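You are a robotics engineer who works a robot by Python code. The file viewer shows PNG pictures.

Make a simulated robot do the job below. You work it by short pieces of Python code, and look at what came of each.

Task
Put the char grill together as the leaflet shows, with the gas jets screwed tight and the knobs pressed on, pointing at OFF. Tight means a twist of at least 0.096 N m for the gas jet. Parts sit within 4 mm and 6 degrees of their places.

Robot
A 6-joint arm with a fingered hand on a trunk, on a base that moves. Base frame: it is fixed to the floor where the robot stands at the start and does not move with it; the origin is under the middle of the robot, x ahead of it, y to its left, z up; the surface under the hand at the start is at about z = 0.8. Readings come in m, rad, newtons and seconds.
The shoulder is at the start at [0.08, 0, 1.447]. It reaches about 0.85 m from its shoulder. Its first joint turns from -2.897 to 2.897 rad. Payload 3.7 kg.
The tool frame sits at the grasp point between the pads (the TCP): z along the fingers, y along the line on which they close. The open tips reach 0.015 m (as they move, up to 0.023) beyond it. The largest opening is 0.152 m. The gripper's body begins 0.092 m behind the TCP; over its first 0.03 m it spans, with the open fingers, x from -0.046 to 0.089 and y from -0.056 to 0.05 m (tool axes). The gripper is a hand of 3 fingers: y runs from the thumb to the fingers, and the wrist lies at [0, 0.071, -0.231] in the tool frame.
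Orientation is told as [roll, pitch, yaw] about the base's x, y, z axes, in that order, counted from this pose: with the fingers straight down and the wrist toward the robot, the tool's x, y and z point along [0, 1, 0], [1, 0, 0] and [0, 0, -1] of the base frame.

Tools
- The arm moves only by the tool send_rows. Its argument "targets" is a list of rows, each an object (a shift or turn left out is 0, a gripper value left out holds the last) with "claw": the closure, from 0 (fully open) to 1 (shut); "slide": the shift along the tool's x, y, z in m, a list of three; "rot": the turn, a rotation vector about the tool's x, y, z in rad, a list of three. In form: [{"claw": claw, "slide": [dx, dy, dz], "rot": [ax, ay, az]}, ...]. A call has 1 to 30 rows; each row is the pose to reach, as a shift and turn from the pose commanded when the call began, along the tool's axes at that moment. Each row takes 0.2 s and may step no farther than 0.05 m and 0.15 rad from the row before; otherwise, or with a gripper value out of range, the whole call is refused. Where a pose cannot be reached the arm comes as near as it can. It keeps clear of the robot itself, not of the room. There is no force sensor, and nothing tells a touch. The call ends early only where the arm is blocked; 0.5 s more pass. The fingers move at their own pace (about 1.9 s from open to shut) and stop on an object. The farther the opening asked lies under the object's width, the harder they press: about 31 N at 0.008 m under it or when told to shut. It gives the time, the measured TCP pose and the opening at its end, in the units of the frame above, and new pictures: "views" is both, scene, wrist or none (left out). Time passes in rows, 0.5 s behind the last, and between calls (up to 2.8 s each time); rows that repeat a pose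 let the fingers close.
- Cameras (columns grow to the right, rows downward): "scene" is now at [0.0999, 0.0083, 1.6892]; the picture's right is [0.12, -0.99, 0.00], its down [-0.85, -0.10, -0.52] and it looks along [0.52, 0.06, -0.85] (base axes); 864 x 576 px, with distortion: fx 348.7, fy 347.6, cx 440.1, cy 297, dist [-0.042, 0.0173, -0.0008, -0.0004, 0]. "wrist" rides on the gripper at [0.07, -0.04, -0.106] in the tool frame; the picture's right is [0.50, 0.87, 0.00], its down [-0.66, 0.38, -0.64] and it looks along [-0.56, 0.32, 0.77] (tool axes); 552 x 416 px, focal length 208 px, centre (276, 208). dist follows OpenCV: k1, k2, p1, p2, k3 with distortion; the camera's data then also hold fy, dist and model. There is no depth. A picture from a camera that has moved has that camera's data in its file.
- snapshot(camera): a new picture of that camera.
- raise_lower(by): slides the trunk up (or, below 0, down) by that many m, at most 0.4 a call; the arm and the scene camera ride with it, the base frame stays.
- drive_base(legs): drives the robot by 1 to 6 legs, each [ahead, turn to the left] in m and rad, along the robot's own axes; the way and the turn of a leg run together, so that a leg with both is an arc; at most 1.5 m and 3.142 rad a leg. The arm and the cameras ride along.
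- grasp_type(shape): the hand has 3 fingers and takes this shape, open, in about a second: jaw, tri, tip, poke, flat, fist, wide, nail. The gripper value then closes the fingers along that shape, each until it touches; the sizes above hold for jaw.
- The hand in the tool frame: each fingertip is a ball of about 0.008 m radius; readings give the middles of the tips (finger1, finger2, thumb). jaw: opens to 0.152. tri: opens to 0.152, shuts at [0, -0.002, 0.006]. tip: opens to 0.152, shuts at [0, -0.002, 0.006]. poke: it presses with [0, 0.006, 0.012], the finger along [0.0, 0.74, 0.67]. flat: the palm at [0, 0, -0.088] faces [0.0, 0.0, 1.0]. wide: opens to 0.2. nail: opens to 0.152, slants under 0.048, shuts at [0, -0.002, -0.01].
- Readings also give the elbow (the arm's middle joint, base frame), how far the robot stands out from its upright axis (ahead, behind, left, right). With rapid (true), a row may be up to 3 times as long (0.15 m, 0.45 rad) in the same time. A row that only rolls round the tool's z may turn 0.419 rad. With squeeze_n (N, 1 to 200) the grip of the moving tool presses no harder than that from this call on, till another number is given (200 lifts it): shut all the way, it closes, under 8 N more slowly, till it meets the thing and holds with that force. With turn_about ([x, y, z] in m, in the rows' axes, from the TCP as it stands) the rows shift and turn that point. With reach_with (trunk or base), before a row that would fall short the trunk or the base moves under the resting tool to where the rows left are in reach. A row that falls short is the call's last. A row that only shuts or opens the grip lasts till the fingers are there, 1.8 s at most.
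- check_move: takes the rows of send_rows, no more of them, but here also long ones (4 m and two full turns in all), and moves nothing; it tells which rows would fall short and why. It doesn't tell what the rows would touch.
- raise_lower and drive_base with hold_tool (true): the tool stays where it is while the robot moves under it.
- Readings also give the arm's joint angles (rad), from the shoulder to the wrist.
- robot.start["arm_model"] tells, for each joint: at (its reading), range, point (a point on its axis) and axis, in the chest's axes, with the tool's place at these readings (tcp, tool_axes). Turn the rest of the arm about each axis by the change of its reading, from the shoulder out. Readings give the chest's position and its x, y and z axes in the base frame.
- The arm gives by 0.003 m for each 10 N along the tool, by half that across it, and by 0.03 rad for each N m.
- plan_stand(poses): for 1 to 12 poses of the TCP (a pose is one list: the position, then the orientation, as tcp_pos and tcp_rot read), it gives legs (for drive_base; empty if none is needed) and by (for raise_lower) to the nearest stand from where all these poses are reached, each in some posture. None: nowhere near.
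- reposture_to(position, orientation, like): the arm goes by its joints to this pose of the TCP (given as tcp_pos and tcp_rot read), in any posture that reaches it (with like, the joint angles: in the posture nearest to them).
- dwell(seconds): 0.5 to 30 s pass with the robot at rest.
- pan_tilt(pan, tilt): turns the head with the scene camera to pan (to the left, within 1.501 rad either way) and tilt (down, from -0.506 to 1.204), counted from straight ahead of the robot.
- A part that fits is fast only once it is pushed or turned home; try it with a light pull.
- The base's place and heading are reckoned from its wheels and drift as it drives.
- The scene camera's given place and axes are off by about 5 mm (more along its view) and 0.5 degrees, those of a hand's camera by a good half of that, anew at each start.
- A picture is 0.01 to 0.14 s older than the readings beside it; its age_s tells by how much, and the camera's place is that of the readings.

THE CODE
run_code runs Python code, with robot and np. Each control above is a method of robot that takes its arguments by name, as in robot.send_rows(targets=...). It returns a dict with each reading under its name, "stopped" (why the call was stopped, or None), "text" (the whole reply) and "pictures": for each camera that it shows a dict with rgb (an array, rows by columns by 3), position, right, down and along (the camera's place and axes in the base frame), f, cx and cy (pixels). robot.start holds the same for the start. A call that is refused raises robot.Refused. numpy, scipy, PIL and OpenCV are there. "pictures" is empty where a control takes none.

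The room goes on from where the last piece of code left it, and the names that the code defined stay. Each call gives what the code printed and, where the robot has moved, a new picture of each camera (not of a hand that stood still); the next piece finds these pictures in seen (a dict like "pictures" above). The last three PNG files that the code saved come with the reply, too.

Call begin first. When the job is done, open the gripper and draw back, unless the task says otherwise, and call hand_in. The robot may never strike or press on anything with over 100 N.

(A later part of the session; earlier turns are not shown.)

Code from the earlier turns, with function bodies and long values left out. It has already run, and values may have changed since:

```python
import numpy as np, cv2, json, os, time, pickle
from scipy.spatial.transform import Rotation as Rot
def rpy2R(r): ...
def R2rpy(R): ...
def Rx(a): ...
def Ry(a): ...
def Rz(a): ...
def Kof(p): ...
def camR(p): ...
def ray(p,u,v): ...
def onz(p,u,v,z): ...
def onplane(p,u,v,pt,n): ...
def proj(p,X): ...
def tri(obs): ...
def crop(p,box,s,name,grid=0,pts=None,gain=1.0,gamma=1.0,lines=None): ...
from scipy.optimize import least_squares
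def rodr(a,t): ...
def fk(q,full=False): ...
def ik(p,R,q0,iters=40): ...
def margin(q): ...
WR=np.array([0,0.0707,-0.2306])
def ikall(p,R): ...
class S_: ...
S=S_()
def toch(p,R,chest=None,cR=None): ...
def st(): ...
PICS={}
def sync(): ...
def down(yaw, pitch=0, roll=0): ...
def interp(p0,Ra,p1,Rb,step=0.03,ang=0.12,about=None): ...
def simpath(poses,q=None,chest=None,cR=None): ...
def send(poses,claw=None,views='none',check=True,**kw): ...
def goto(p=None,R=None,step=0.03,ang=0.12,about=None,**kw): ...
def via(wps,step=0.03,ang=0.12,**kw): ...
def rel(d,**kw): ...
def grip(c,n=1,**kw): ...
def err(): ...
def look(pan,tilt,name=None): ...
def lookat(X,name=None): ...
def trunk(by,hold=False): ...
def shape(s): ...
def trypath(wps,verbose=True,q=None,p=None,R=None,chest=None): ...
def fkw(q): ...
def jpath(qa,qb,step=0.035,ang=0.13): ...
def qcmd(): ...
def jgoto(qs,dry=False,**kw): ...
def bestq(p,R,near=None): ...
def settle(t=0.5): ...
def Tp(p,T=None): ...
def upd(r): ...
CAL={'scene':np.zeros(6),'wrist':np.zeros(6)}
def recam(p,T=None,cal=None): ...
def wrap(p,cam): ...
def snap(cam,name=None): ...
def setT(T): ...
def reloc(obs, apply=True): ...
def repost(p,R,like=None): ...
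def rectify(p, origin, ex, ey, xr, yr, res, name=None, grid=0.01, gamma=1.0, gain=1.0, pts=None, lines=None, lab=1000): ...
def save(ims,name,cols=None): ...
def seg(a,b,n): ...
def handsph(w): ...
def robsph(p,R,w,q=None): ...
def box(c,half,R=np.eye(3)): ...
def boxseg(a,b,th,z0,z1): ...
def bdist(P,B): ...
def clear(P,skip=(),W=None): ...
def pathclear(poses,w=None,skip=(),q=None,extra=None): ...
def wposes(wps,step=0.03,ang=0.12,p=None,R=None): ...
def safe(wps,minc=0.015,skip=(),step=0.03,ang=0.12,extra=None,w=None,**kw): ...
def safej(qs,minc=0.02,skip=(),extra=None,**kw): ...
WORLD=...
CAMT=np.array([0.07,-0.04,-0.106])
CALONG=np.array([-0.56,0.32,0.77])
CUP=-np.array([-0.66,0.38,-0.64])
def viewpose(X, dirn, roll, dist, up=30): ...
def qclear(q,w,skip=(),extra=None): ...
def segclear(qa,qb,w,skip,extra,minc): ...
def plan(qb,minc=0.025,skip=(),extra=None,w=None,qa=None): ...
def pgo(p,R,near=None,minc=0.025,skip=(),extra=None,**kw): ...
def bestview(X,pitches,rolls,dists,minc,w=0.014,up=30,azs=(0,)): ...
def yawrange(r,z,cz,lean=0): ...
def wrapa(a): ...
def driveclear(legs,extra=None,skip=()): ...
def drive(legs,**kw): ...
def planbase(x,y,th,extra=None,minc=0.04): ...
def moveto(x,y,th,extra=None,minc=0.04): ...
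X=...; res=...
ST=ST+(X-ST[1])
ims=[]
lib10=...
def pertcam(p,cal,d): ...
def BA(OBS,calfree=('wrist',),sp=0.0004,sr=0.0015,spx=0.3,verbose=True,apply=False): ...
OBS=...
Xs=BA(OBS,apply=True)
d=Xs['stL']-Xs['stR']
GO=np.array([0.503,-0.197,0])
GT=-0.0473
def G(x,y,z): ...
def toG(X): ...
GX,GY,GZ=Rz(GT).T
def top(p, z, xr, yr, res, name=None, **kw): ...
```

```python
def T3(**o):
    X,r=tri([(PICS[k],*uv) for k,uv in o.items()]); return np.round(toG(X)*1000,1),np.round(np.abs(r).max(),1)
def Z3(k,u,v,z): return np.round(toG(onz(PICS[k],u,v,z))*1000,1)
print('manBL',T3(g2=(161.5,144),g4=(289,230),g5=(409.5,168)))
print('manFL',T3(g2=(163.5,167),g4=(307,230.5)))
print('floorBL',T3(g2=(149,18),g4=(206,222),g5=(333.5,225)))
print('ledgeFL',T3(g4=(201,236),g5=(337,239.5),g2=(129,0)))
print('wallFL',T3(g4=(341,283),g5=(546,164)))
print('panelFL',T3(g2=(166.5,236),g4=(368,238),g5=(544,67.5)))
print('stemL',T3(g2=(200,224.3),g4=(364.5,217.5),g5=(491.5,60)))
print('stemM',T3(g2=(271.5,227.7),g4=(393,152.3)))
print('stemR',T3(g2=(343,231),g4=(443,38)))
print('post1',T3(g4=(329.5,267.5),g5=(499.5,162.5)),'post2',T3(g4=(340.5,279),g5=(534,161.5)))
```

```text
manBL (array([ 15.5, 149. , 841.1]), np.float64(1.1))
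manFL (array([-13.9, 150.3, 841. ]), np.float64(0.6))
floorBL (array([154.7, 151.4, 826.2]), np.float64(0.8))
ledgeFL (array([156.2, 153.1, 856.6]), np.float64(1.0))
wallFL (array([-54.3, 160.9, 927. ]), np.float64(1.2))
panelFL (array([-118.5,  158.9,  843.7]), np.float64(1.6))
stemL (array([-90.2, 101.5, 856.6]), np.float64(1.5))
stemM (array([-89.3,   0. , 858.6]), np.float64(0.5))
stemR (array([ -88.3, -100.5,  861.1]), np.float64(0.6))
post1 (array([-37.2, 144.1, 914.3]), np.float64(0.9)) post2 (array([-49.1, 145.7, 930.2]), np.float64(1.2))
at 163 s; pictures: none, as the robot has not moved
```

```python
def gbox(x0,x1,y0,y1,z0,z1): return box(G((x0+x1)/2,(y0+y1)/2,(z0+z1)/2),[abs(x1-x0)/2,abs(y1-y0)/2,abs(z1-z0)/2],Rz(GT))
for k in ('grill','gpanel'): WORLD.pop(k,None)
WORLD.update(gL=gbox(-0.056,0.222,0.151,0.16,0.8,0.932),gR=gbox(-0.056,0.222,-0.16,-0.151,0.8,0.932),gB=gbox(0.2,0.222,-0.16,0.16,0.8,0.932),
 gB2=gbox(0.178,0.21,-0.16,0.16,0.8,0.915),gledge=gbox(0.154,0.21,-0.16,0.16,0.8,0.866),gfloor=gbox(-0.056,0.222,-0.16,0.16,0.8,0.827),gman=gbox(-0.016,0.016,-0.16,0.16,0.8,0.84),
 gpanel=gbox(-0.12,-0.046,-0.16,0.16,0.8,0.845),gstem=gbox(-0.093,-0.085,-0.106,0.106,0.8,0.861),
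 gpL=gbox(-0.054,-0.033,0.138,0.155,0.8,0.932),gpR=gbox(-0.054,-0.033,-0.155,-0.138,0.8,0.932))
# the leaflet and rack in the wrist-based map lie about 8 mm nearer
grip(0.9)
def findview(X,dists,minc=0.02,leans=(0,15,30),up=25,w=0.014,laz=range(0,360,45),yaws=range(-180,180,15),camdir=None,tol=35):
    v=np.cos(np.radians(up))*CALONG+np.sin(np.radians(up))*CUP; v/=np.linalg.norm(v)
    for d in dists:
        c=[]
        for lean in leans:
            for az in (laz if lean else (0,)):
                ax=np.array([np.sin(np.radians(az)),-np.cos(np.radians(az)),0])
                for yaw in yaws:
                    R=Rot.from_rotvec(ax*np.radians(lean)).as_matrix()@down(yaw)
                    if camdir is not None and (R@v)@camdir/np.linalg.norm(camdir)<np.cos(np.radians(tol)): continue
                    p=np.array(X)-R@(CAMT+d*v)
                    if clear(robsph(p,R,w))[0]<minc: continue
                    pc,Rc=toch(p,R); wv=pc+Rc@WR; az0=np.arctan2(wv[1],wv[0]-0.08); ry=wrapa(np.radians(yaw)-S.base[2]-az0)
                    q,e=ik(pc,Rc,[-az0,0.3,0,1.5,-0.5*np.sin(ry),-1.5,-ry])
                    if e>1e-3 or margin(q)<0.12: continue
                    if qclear(q,w)>=minc:
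                        dev=0 if camdir is None else np.arccos(min(1,(R@v)@camdir/np.linalg.norm(camdir)))
                        c.append((0.15*np.abs(q-S.q).sum()+3*dev,p,R,q,d))
        if c: return min(c,key=lambda a:a[0])[1:]
    raise RuntimeError('no view')
def view(name,X,camdir,dists=(0.15,0.165,0.18,0.2,0.22,0.25),minc=0.018,**kw):
    p,R,q,d=findview(X,dists,minc,camdir=np.array(camdir,float),w=S.w,**kw); pgo(p,R,near=q,minc=minc); settle(); print(name,d,np.round(R@CALONG,2))
    return snap('wrist',name)
ims=[]
for n,X,cd in [('g6',G(0,0.11,0.85),(-0.3,0.6,-1)),('g7',G(0,0,0.845),(-0.6,0,-1)),('g8',G(0,-0.11,0.85),(-0.3,-0.6,-1)),('g9',G(0.18,-0.09,0.88),(0.7,-0.3,-1)),('g10',G(0.18,0.0,0.88),(0.9,0,-1)),('g11',G(0.18,0.09,0.88),(0.7,0.3,-1))]:
    ims.append(view(n,X,cd)['rgb'])
save(ims,'a.png',3)
```

```text
g6 0.15 [-0.64  0.39 -0.67]
g7 0.15 [-0.82  0.   -0.58]
g8 0.15 [-0.64 -0.38 -0.67]
g9 0.15 [-0.3  -0.16 -0.95]
g10 0.15 [-0.1   0.32 -0.95]
g11 0.15 [-0.27  0.61 -0.75]
at 187 s; pictures: scene, wrist, a.png
```

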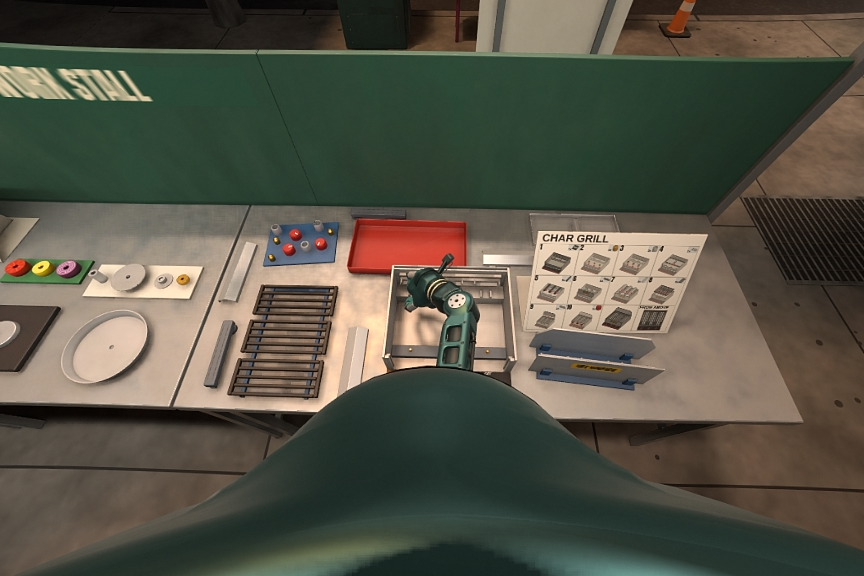

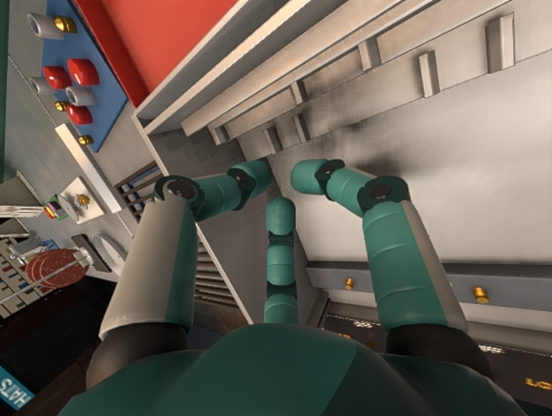

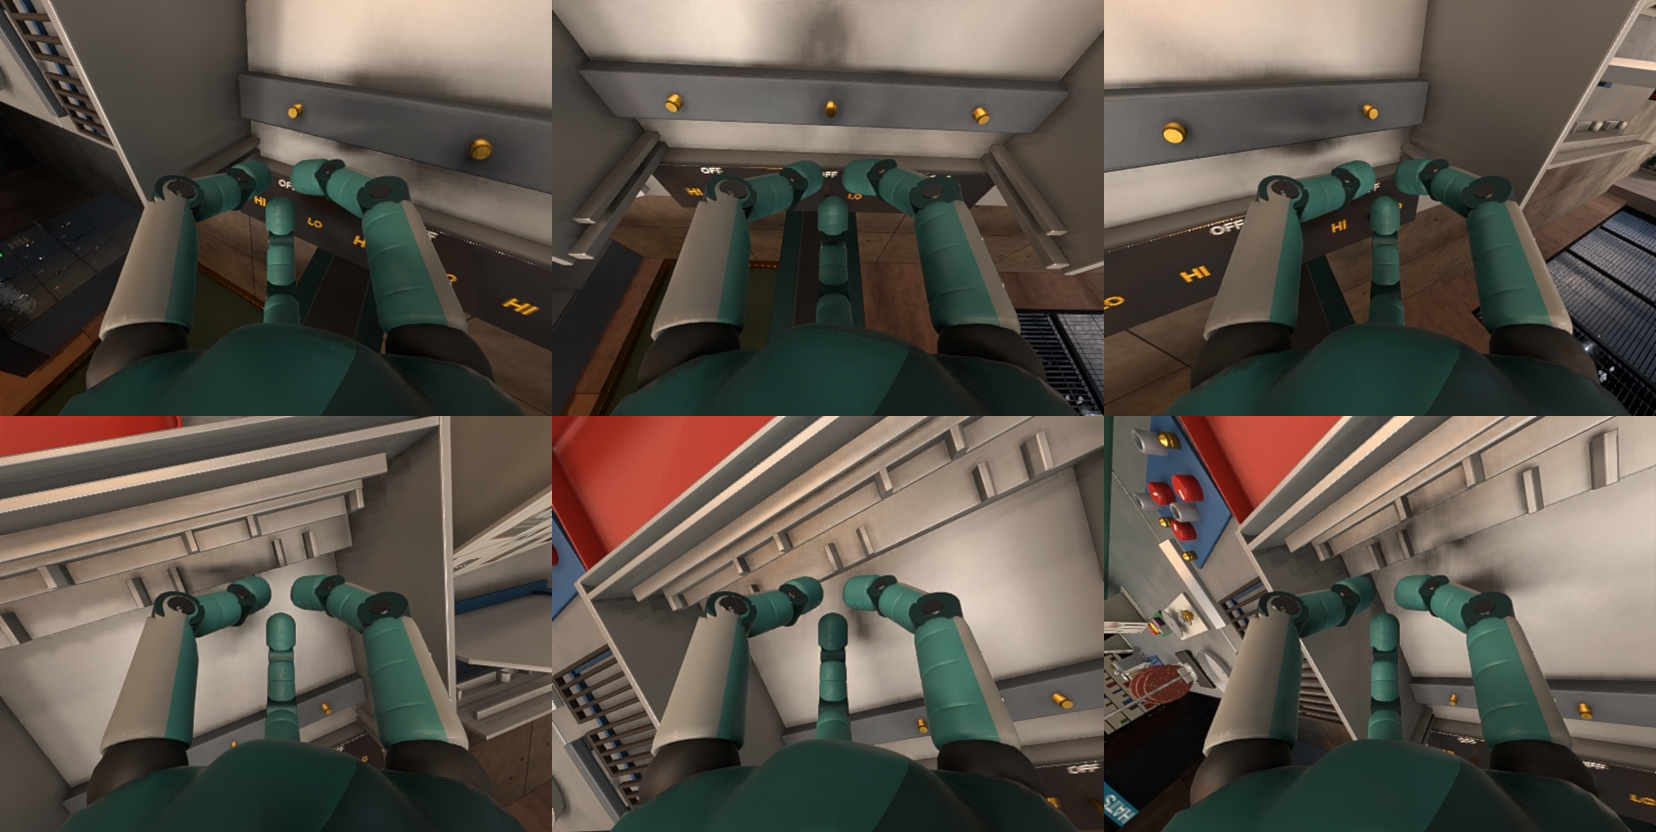

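```python
ims=[]
for n,X,cd in [('g12',G(-0.085,0.06,0.85),(-0.5,0.3,-1)),('g13',G(-0.085,-0.06,0.85),(-0.5,-0.3,-1)),('g14',G(-0.04,0.0,0.85),(0,-0.8,-1)),('g15',G(-0.04,0.0,0.85),(0.2,0.8,-1)),('g16',G(-0.03,0.0,0.85),(1,0.2,-1)),('g17',G(0.18,0.0,0.89),(1.5,0.3,-1))]:
    try: ims.append(view(n,X,cd,up=18,leans=(0,15,30,45))['rgb'])
    except RuntimeError as e: print(n,e)
save(ims,'a.png',3)
```

```text
g12 0.165 [-0.75  0.3  -0.6 ]
g13 0.165 [-0.75 -0.29 -0.6 ]
g14 0.15 [-0.69 -0.45 -0.58]
g15 0.15 [ 0.32  0.74 -0.6 ]
g16 0.15 [ 0.86  0.07 -0.51]
g17 0.165 [ 0.15  0.32 -0.94]
at 212 s; pictures: scene, wrist, a.png
```

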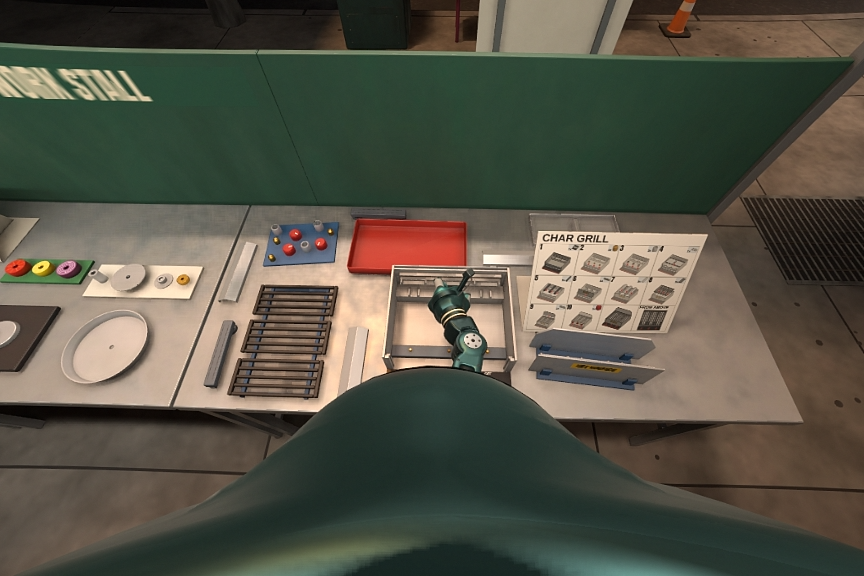

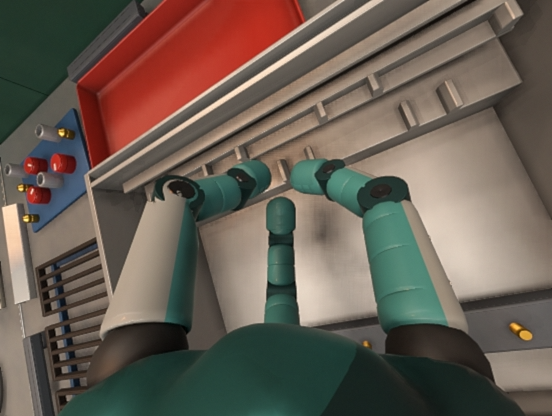

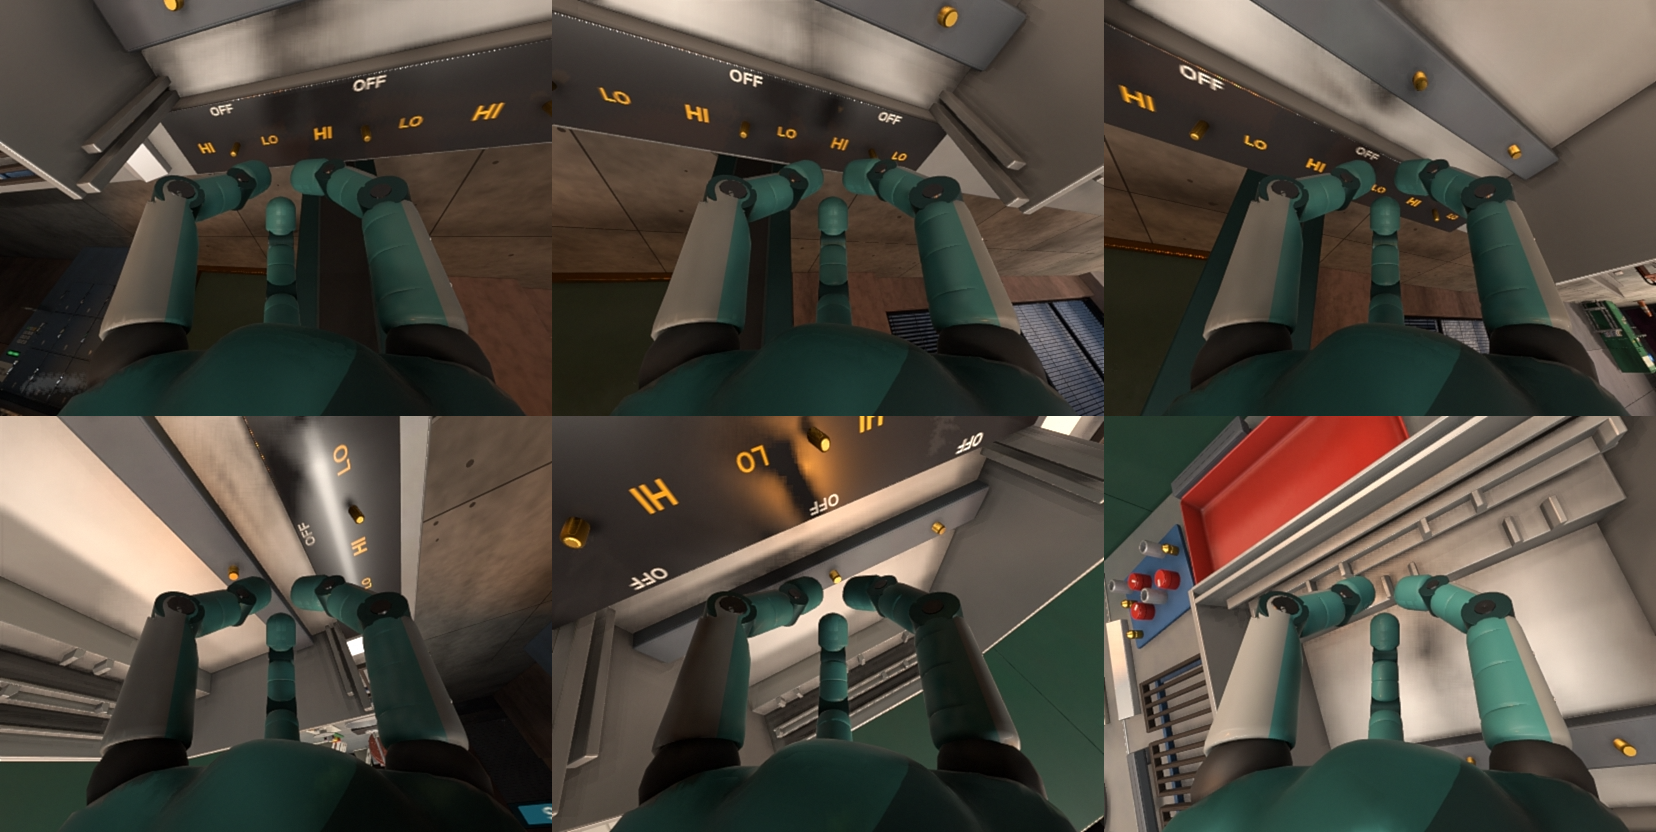

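```python
lib11=r'''
from scipy.ndimage import map_coordinates
FM={}
def fingermask(p):
    H=handsph(2*(np.hypot(*p['tips'][:,:2].T).mean()-0.0085))
    m=np.zeros(p['rgb'].shape[:2],np.uint8)
    im=p['rgb'].astype(int); g=(im[...,1]>im[...,0]+12)&(im[...,2]>im[...,0]+6)
    return cv2.dilate(g.astype(np.uint8),np.ones((5,5),np.uint8))>0
def ringfit(p,X,r,search=0.004,sign=1,chan=None,res=0.0001,n=None):
    n=np.array([0,0,1.]) if n is None else n
    e1=np.cross([0,1,0],n); e1/=np.linalg.norm(e1); e2=np.cross(n,e1)
    h=r+search+0.002
    im=rectify(p,X,e1,e2,(-h,h),(-h,h),res,grid=0); g=im.astype(np.float32)@np.array([.4,.5,.1] if chan is None else chan,np.float32)
    g=cv2.GaussianBlur(g,(0,0),1.5)
    N=g.shape[0]; k=int(search/res); c=(N-1)/2
    A=np.linspace(0,2*np.pi,48,endpoint=False); sc=np.zeros((2*k+1,2*k+1),np.float32)
    I,J=np.meshgrid(np.arange(-k,k+1)+c,np.arange(-k,k+1)+c,indexing='ij'); I=I.astype(np.float32);J=J.astype(np.float32)
    d=0.0005/res; R=r/res
    for a in A:
        s=cv2.remap(g,J+np.float32((R-d)*np.cos(a)),I+np.float32((R-d)*np.sin(a)),cv2.INTER_LINEAR)-cv2.remap(g,J+np.float32((R+d)*np.cos(a)),I+np.float32((R+d)*np.sin(a)),cv2.INTER_LINEAR)
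        s=s*sign if sign else np.abs(s)
        sc+=np.sign(s)*np.sqrt(np.abs(s))
    i,j=np.unravel_index(sc.argmax(),sc.shape)
    Y=X+e1*(j-k)*res-e2*(i-k)*res
    cv2.circle(im,(int(round(c+j-k)),int(round(c+i-k))),int(round(R)),(0,255,0),1,cv2.LINE_AA)
    return Y,sc.max()/48,im
def visible(p,X,m=8):
    if (X-p['position'])@p['along']<0.03: return False
    u,v=proj(p,X)[0]; H,W=p['rgb'].shape[:2]
    return m<u<W-m and m<v<H-m
def label(im,t):
    im=np.ascontiguousarray(im); cv2.putText(im,t,(2,im.shape[0]-4),0,0.42,(255,255,255),1); return im
'''
open('lib11.py','w').write(lib11); exec(lib11)
GV=['g%d'%i for i in range(18)]
PT={'stL':G(0,.102,.847),'stM':G(0,0,.847),'stR':G(0,-.102,.847),'kL':G(-.089,.102,.859),'kM':G(-.089,0,.859),'kR':G(-.089,-.102,.859)}
ims=[];CAND={}
for n,X in PT.items():
    for v in GV:
        p=PICS[v]
        if not visible(p,X): continue
        u,vv=proj(p,X)[0]; c=p['rgb'][int(vv)-5:int(vv)+6,int(u)-5:int(u)+6].astype(int)
        if ((c[...,0]-c[...,2])>50).sum()<4: continue
        Y,sc,im=ringfit(p,X,0.0036 if n[0]=='s' else 0.0024,search=0.003)
        CAND[(n,v)]=proj(p,Y)[0]; ims.append(label(cv2.resize(im,(150,150)),f'{n} {v} {sc:.1f}'))
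save(ims,'a.png',10)
```

```text
at 212 s; pictures: a.png
```

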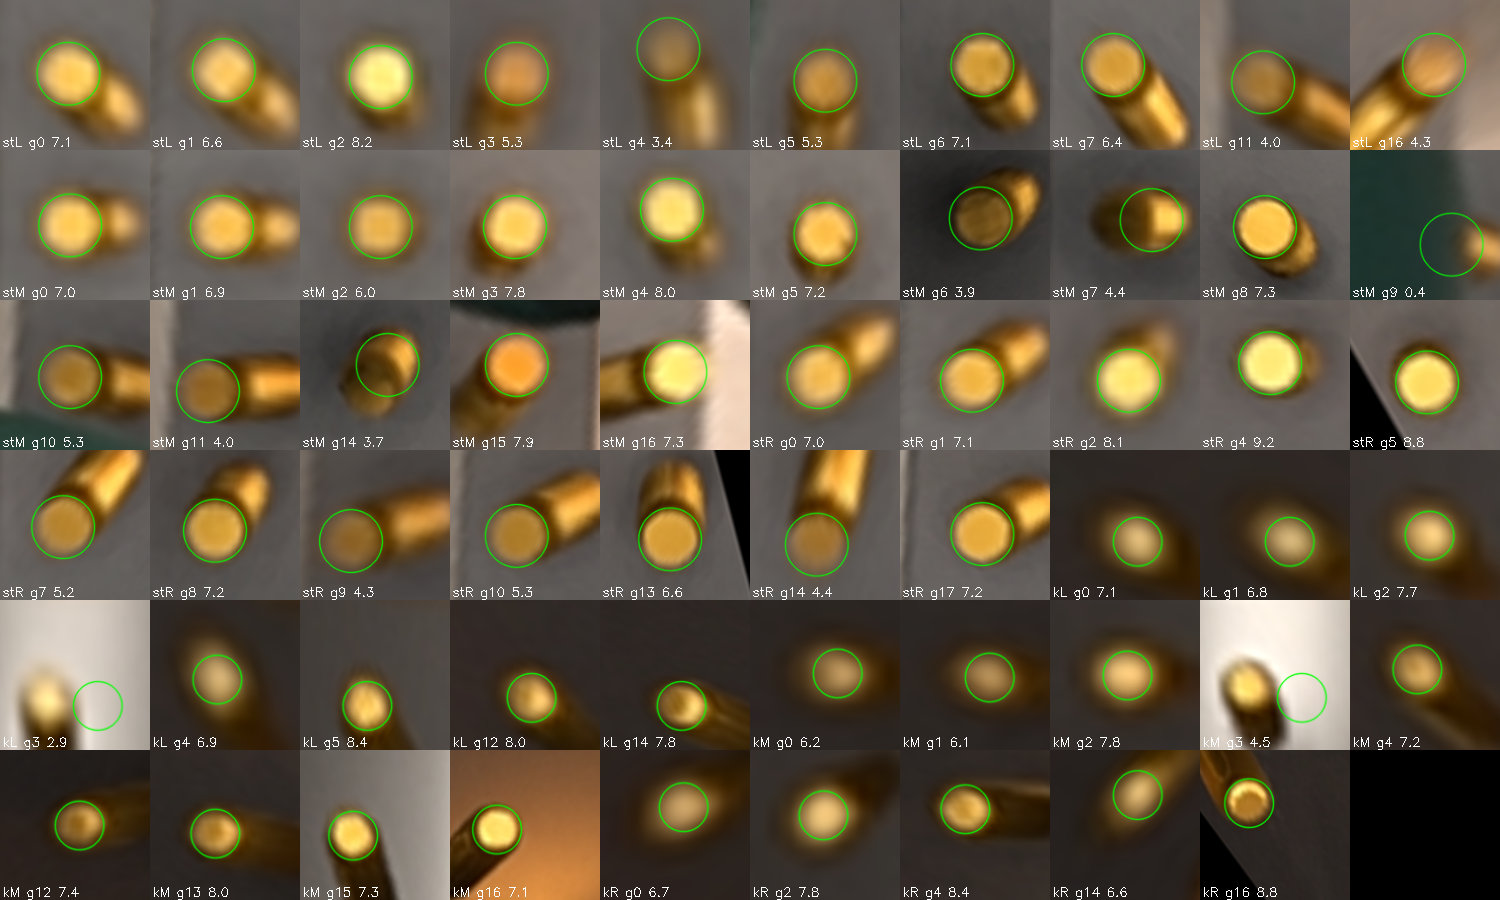

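```python
bad={('stM','g7'),('stM','g9'),('stM','g14'),('kL','g3'),('kM','g3')}
OBS={}
for (n,v) in CAND:
    if (n,v) in bad: continue
    p=PICS[v]; Y,sc,im=ringfit(p,onz(p,*CAND[(n,v)],PT[n][2]),0.0032 if n[0]=='s' else 0.0022,search=0.001)
    OBS.setdefault(n,{})[v]=proj(p,Y)[0]
Xs=BA(OBS,apply=True)
for n in Xs: print(n,toG(Xs[n])*1000)
```

```text
rms px 0.12295034368558903 max 0.33459506856769394 pose rms [0.0003 0.0004 0.0003 0.001  0.001  0.0007]
wrist [-2.1665  1.1123  1.2664  0.073  -8.6131  3.9132] sd [0.2884 0.4683 0.2889 1.2553 1.321  1.1876]
kL [ 0.4174 -0.0909  0.8576] [0.44 0.47 0.82]
kM [ 0.4122 -0.1925  0.8575] [0.23 0.23 0.64]
kR [ 0.407  -0.2943  0.8577] [0.28 0.29 0.67]
stL [ 0.5079 -0.0954  0.849 ] [0.26 0.34 0.67]
stM [ 0.5026 -0.1972  0.8487] [0.19 0.18 0.64]
stR [ 0.4977 -0.2988  0.8494] [0.21 0.24 0.67]
kL [-90.4765 101.9562 857.5753]
kM [-90.9573   0.2355 857.5427]
kR [ -91.3144 -101.6989  857.7062]
stL [  0.1352 101.717  849.0373]
stM [ -0.3651  -0.2369 848.7455]
stR [  -0.4617 -101.9829  849.4331]
at 212 s; pictures: none, as the robot has not moved
```

```python
GO=np.array([0.5027,-0.1971,0]); GT=-0.0506; GX,GY,GZ=Rz(GT).T
pickle.dump((PICS,CAL,S.T),open('state.pkl','wb'))
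crop(PICS['g9'],(150,0,470,190),4.5,'a.png',grid=10,gamma=0.8)
crop(PICS['g17'],(280,0,552,170),5.2,'b.png',grid=10,gamma=0.8)
crop(PICS['g10'],(280,0,552,170),5.2,'c.png',grid=10,gamma=0.8)
```

```text
at 212 s; pictures: a.png, b.png, c.png
```

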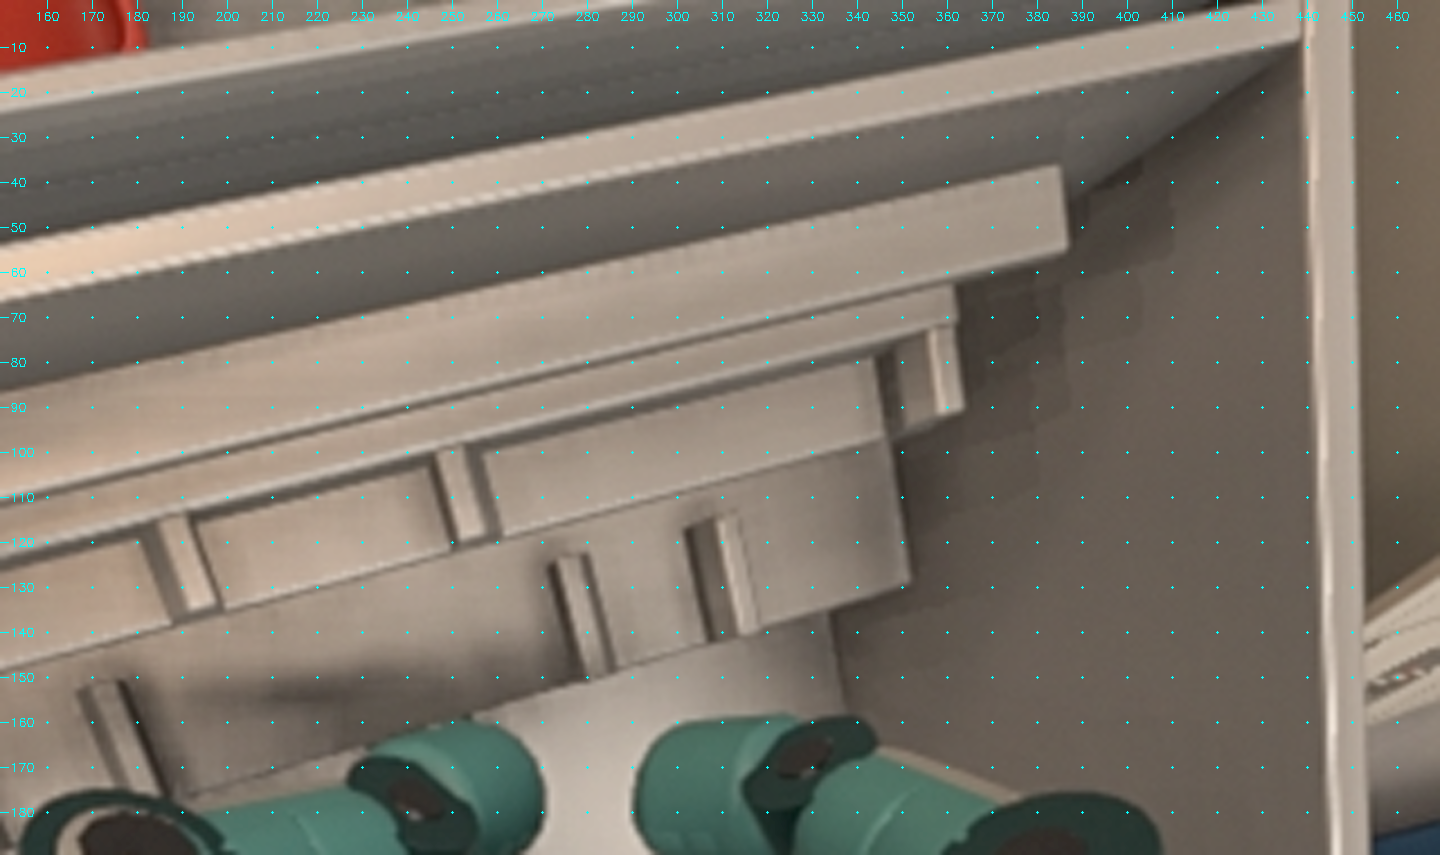

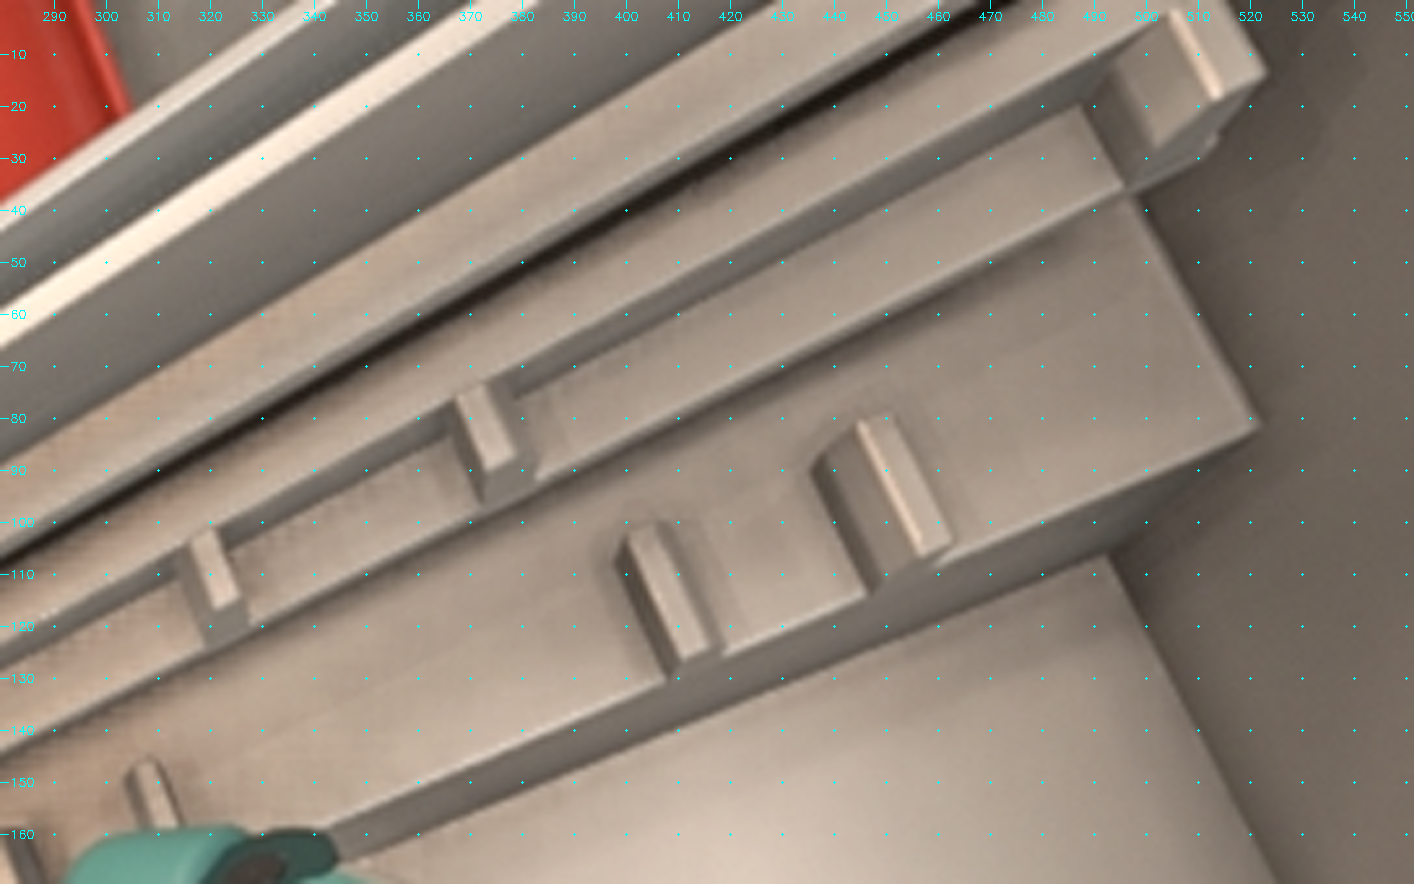

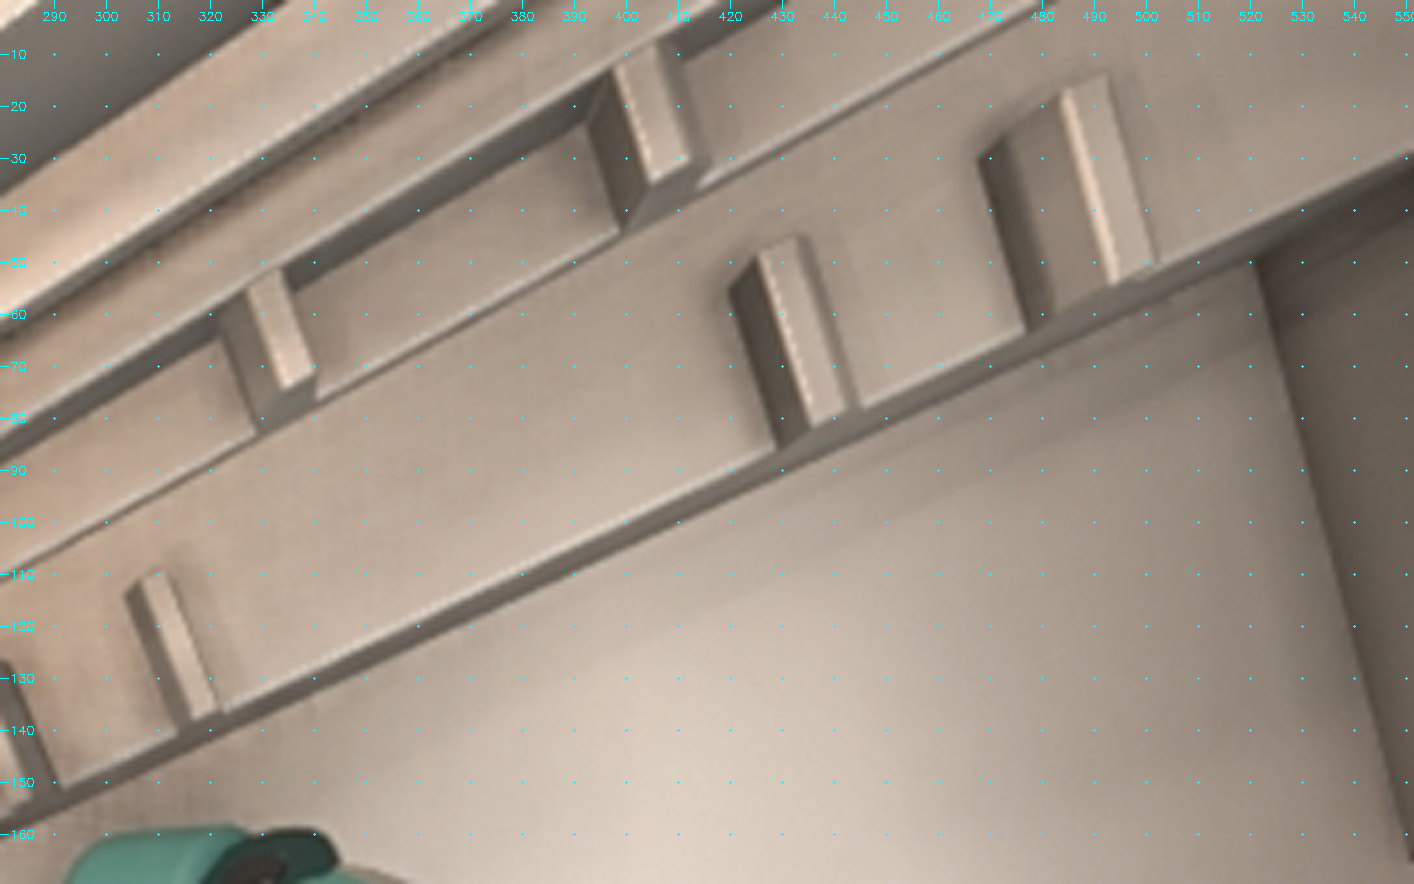

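```python
print('ledgeFR',T3(g9=(351.5,129),g17=(522,81.5)))
print('floorBR',T3(g9=(334,135.5),g17=(492.5,106),g10=(521.5,49.5)))
print('bgo top in',T3(g9=(313.5,141),g17=(456.5,107),g10=(494,54.5)),'top out',T3(g9=(318.5,139.5),g17=(462.5,104),g10=(502,50.5)),'bot in',T3(g9=(307,142.5),g17=(447,113.5),g10=(477,63.5)),'back',T3(g9=(313,113),g17=(450,78.5),g10=(492,13.5)))
print('bgi top',T3(g9=(280.5,150.5),g17=(411,126.5),g10=(435.5,82)),T3(g9=(285,149),g17=(416,124.5),g10=(442.5,78.5)),'bot',T3(g9=(287,148.5),g17=(419,126),g10=(445,78.5)))
print('tg1',T3(g9=(252,120),g17=(373.5,90.5),g10=(405,34.5)),T3(g9=(257.5,118.5),g17=(379,87.5),g10=(412.5,30)),'bot',T3(g9=(261.5,119),g17=(383,91.5),g10=(413.5,36)))
print('tg2',T3(g9=(192,135.5),g17=(321,116.5),g10=(333.5,74.5)),T3(g9=(197.5,134.5),g17=(326,114),g10=(340,70.5)),'bot',T3(g9=(188,138),g17=(319,124),g10=(329,83)))
print('tg0',T3(g9=(358,92),g17=(514,19)),T3(g9=(347,97),g17=(496,36)))
print('step',T3(g9=(246,99.5),g17=(367,76),g10=(397.5,12.5)))
a=crop(PICS['g11'],(120,50,280,170),4.5,None,grid=10,gamma=0.8); b=crop(PICS['g10'],(15,120,175,240),4.5,None,grid=10,gamma=0.8);c=crop(PICS['g17'],(70,120,230,240),4.5,None,grid=10,gamma=0.8);d=crop(PICS['g5'],(240,220,400,340),4.5,None,grid=10,gamma=0.8)
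save([a,b,c,d],'a.png',2)
a=crop(PICS['g12'],(60,60,220,210),4.5,None,grid=10,gamma=0.7); b=crop(PICS['g7'],(0,120,160,280),4.5,None,grid=10,gamma=0.7);c=crop(PICS['g16'],(392,0,552,110),4.5,None,grid=10,gamma=0.7);d=crop(PICS['g15'],(280,190,440,330),4.5,None,grid=10,gamma=0.7)
save([a,b,c,d],'b.png',2)
```

```text
ledgeFR (array([ 156.4, -150.6,  861.6]), np.float64(1.3))
floorBR (array([ 154.7, -148.7,  833.9]), np.float64(1.8))
bgo top in (array([ 156. , -112.9,  868.4]), np.float64(1.2)) top out (array([ 156.1, -116.5,  868.6]), np.float64(1.8)) bot in (array([ 156.3, -110.4,  860.2]), np.float64(1.2)) back (array([ 175.5, -116.5,  868.7]), np.float64(1.6))
bgi top (array([156.3, -86.1, 866.4]), np.float64(1.0)) (array([156.4, -89.7, 866.2]), np.float64(1.4)) bot (array([156.1, -93. , 861. ]), np.float64(1.6))
tg1 (array([177.9, -65.9, 899. ]), np.float64(1.2)) (array([178. , -69.1, 899.2]), np.float64(1.2)) bot (array([178.3, -72.8, 890.4]), np.float64(1.8))
tg2 (array([178.2, -32.3, 898.8]), np.float64(1.5)) (array([177.9, -35.5, 899.9]), np.float64(1.0)) bot (array([178.3, -29.3, 890.1]), np.float64(0.5))
tg0 (array([ 177.5, -133. ,  900.3]), np.float64(2.0)) (array([ 177.3, -129.9,  892.7]), np.float64(2.6))
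step (array([188.7, -66.1, 898.2]), np.float64(1.0))
at 212 s; pictures: a.png, b.png
```

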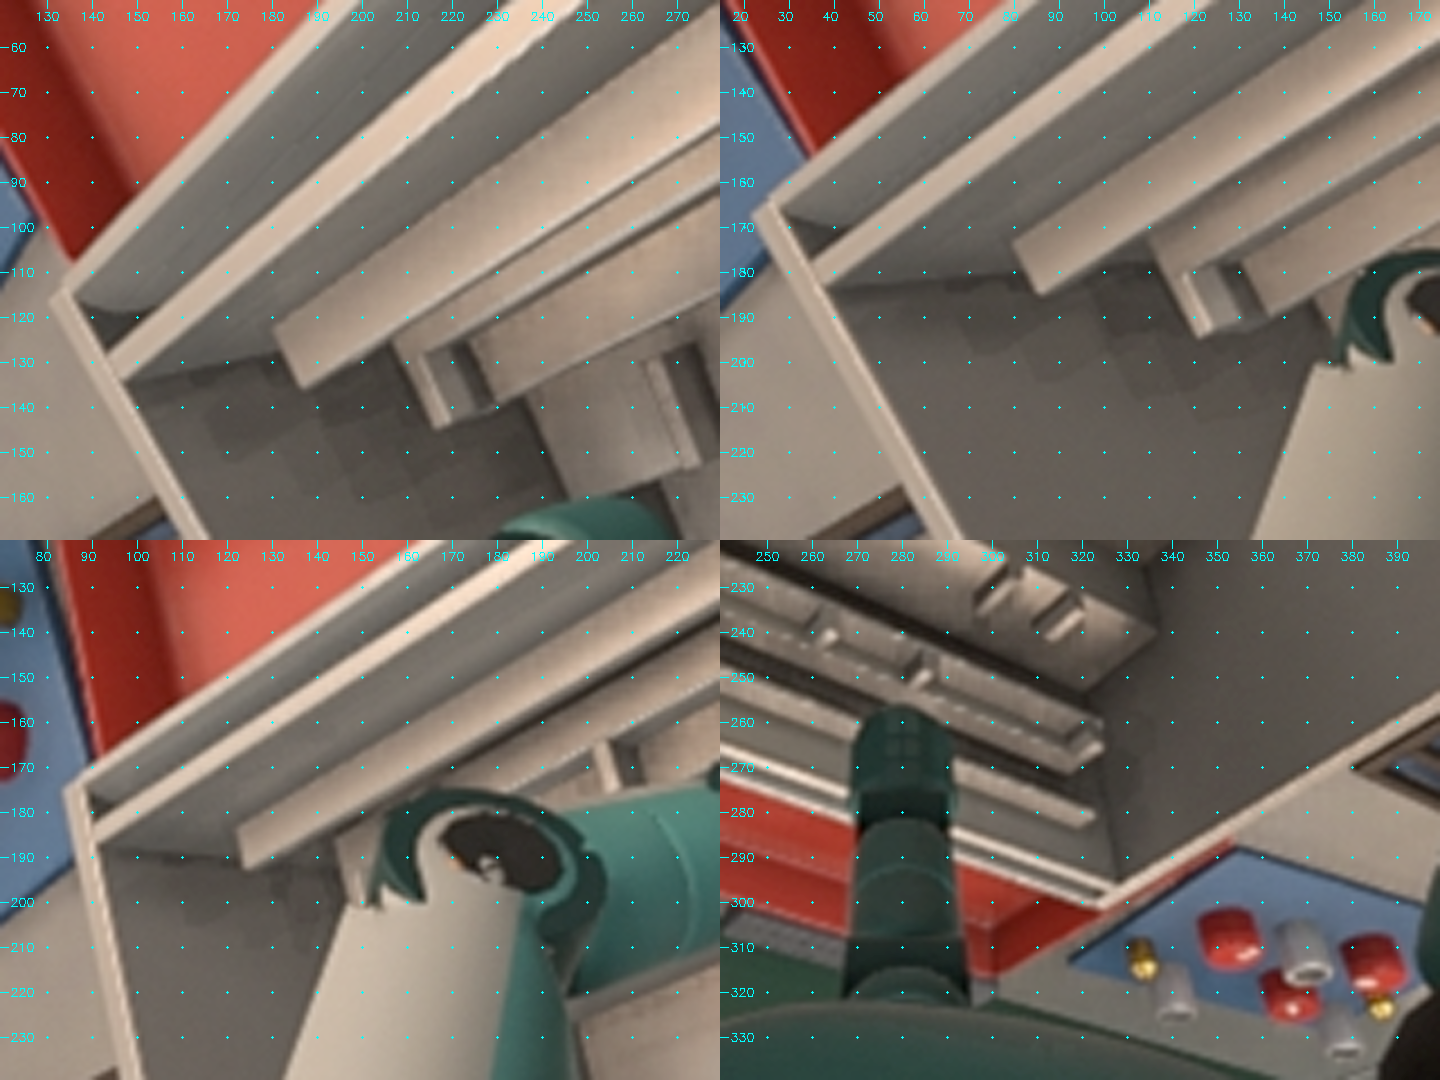

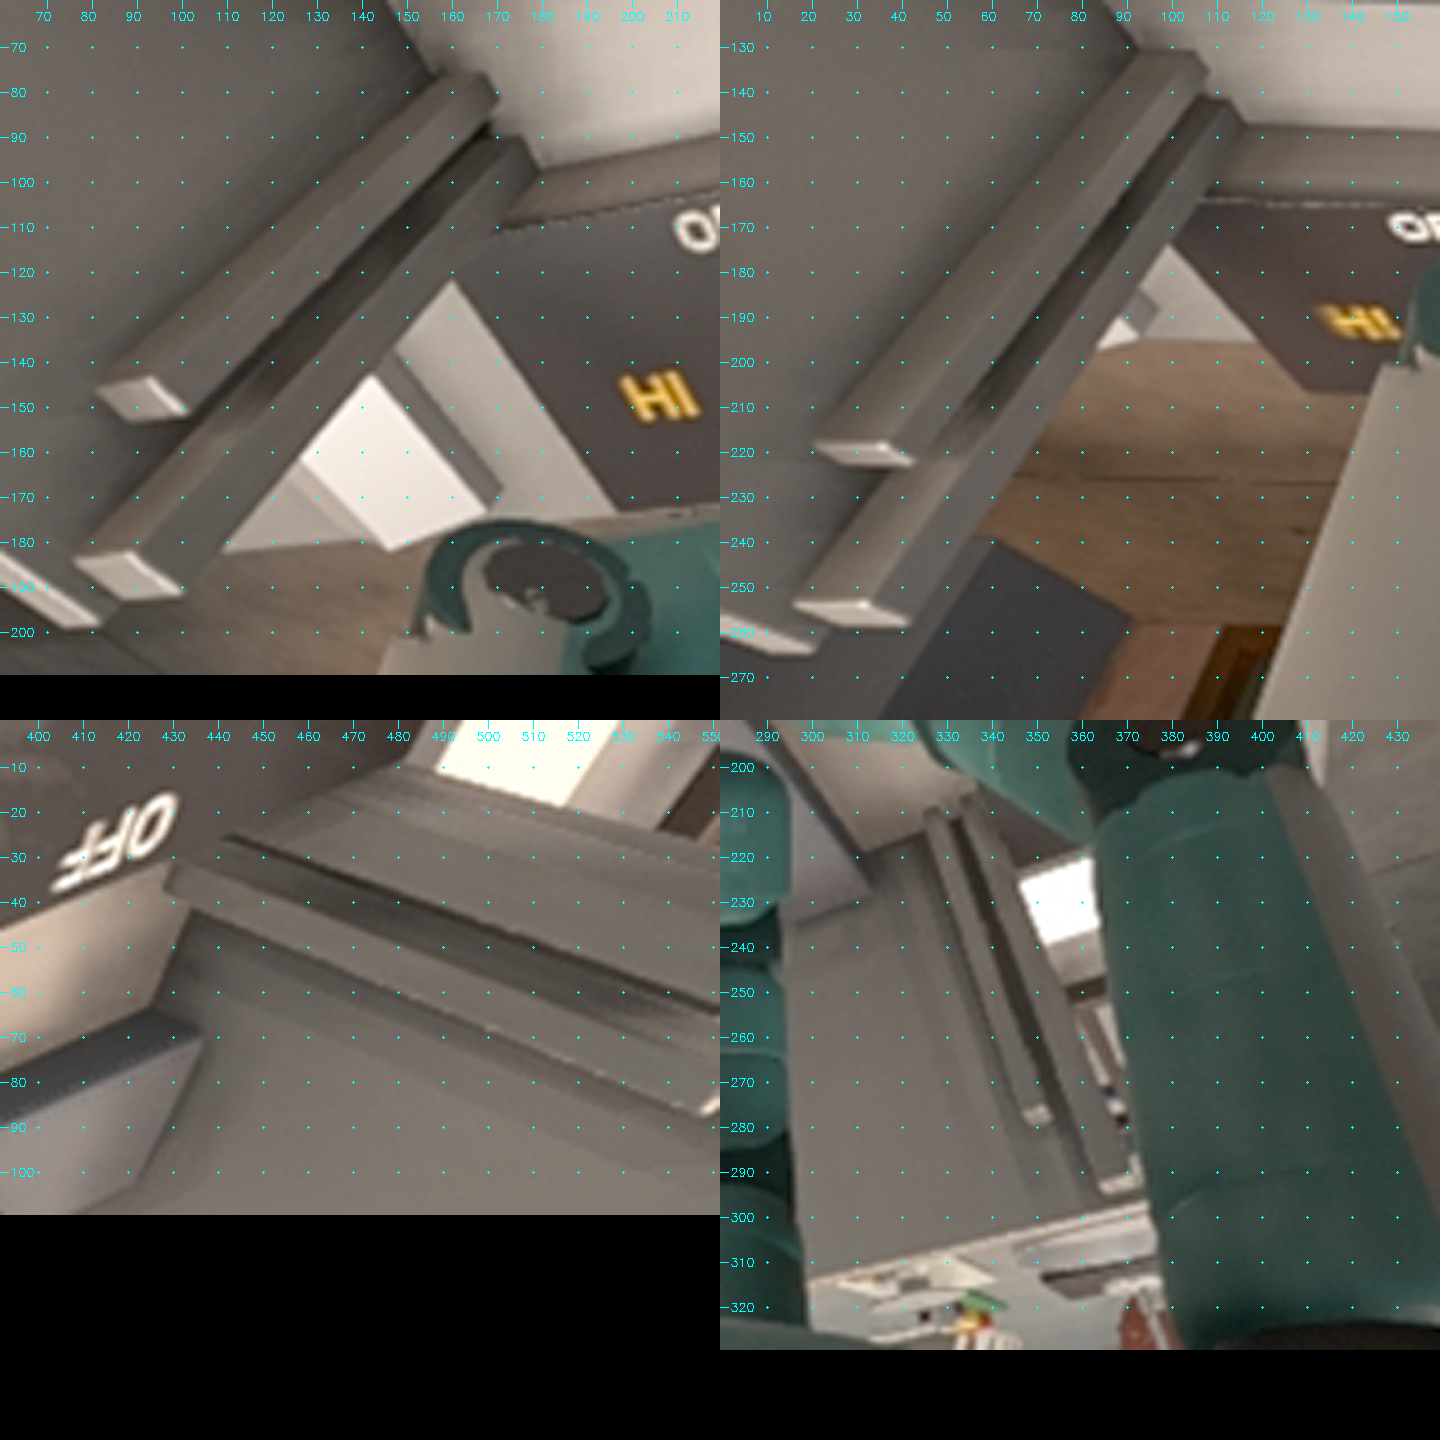

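```python
print('ib front',T3(g11=(146,134.5),g10=(37,183.5),g17=(91,187.5),g5=(328,297)),'ib back',T3(g11=(143.5,129),g10=(35,178.5),g17=(90.5,184)))
print('ob front',T3(g11=(136,115.5),g10=(27,166.5),g17=(88,175)),'corner',T3(g11=(130,116),g10=(22,167),g17=(83,175.5)))
print('topledge',T3(g11=(187,136),g10=(86,185.5),g17=(124.5,193),g5=(323.5,280.5)),T3(g11=(180,122.5),g10=(79.5,174),g17=(122,184.5)))
print('rear post',[T3(g12=a,g7=b) for a,b in zip([(81,145),(93,143),(101,152),(89,153)],[(20,218),(35,217),(43,222.5),(28,222.5)])])
print('front post',[T3(g12=a,g7=b) for a,b in zip([(76,184),(89,182),(100,191.5),(86,193)],[(16,254),(32,252.5),(42,258.5),(26,259)])])
print('wall',T3(g12=(82,198.5),g7=(21,264.5),g5=(546,164)))
print('post bottoms',T3(g12=(166.5,75.5),g7=(104,131)),T3(g12=(171,82),g7=(108,136)),T3(g12=(175,89.5),g7=(112,141.5)),T3(g12=(180,97.5),g7=(116,147)))
print('panel back edge',T3(g12=(169,111),g7=(106,164)))
print('man',T3(g7=(28,70.5),g6=(238.5,73.5),g2=(161.5,144)),T3(g7=(61,118),g6=(242,117),g16=(436.5,69.5)))
def wirebox(x0,x1,y0,y1,z0,z1,f=None):
    f=f or (lambda x,y,z:G(x/1000,y/1000,z/1000))
    c=[(x0,y0),(x1,y0),(x1,y1),(x0,y1),(x0,y0)]
    L=[[f(x,y,z) for x,y in c] for z in (z0,z1)]+[[f(x,y,z0),f(x,y,z1)] for x,y in c[:4]]
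    return [np.array(l) for l in L]
def pl(p,Ls):
    out=[]
    for L in Ls:
        L=np.concatenate([np.linspace(a,b,12) for a,b in zip(L[:-1],L[1:])]); L=L[(L-p['position'])@p['along']>0.02]
        if len(L)>1: out.append(proj(p,L))
    return out
ims=[top(PICS[k],0.932,(0.17,0.24),(-0.17,0.17),0.00025,grid=0.01) for k in ('g9','g10','g11','g17')]
save(ims,'a.png',1)
```

```text
ib front (array([197.2, 150.9, 935. ]), np.float64(0.6)) ib back (array([201.5, 153.8, 933. ]), np.float64(0.7))
ob front (array([209.7, 154. , 933.2]), np.float64(1.0)) corner (array([212.3, 161.2, 932.5]), np.float64(0.9))
topledge (array([188.7, 138.7, 917.8]), np.float64(0.5)) (array([197.6, 140. , 917.1]), np.float64(0.5))
rear post [(array([-34.6, 151.3, 912. ]), np.float64(1.9)), (array([-35.2, 144.2, 910.8]), np.float64(1.5)), (array([-40.4, 143.7, 911.5]), np.float64(1.0)), (array([-39.6, 151.4, 912.1]), np.float64(1.4))]
front post [(array([-45.4, 151.5, 930. ]), np.float64(1.4)), (array([-45.9, 143.8, 928.8]), np.float64(1.2)), (array([-52. , 142.4, 930.1]), np.float64(1.3)), (array([-51.5, 151. , 930.8]), np.float64(1.0))]
wall (array([-52.2, 152. , 933.9]), np.float64(2.0))
post bottoms (array([-35. , 143. , 826.5]), np.float64(1.2)) (array([-39.7, 142.4, 826.7]), np.float64(1.4)) (array([-45.3, 142.5, 826.7]), np.float64(1.2)) (array([-51.9, 143.1, 825.7]), np.float64(1.4))
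panel back edge (array([-52. , 142.3, 847.5]), np.float64(1.0))
man (array([ 16.6, 149.3, 842. ]), np.float64(2.0)) (array([-14.7, 153.5, 838.9]), np.float64(3.2))
at 212 s; pictures: a.png
```

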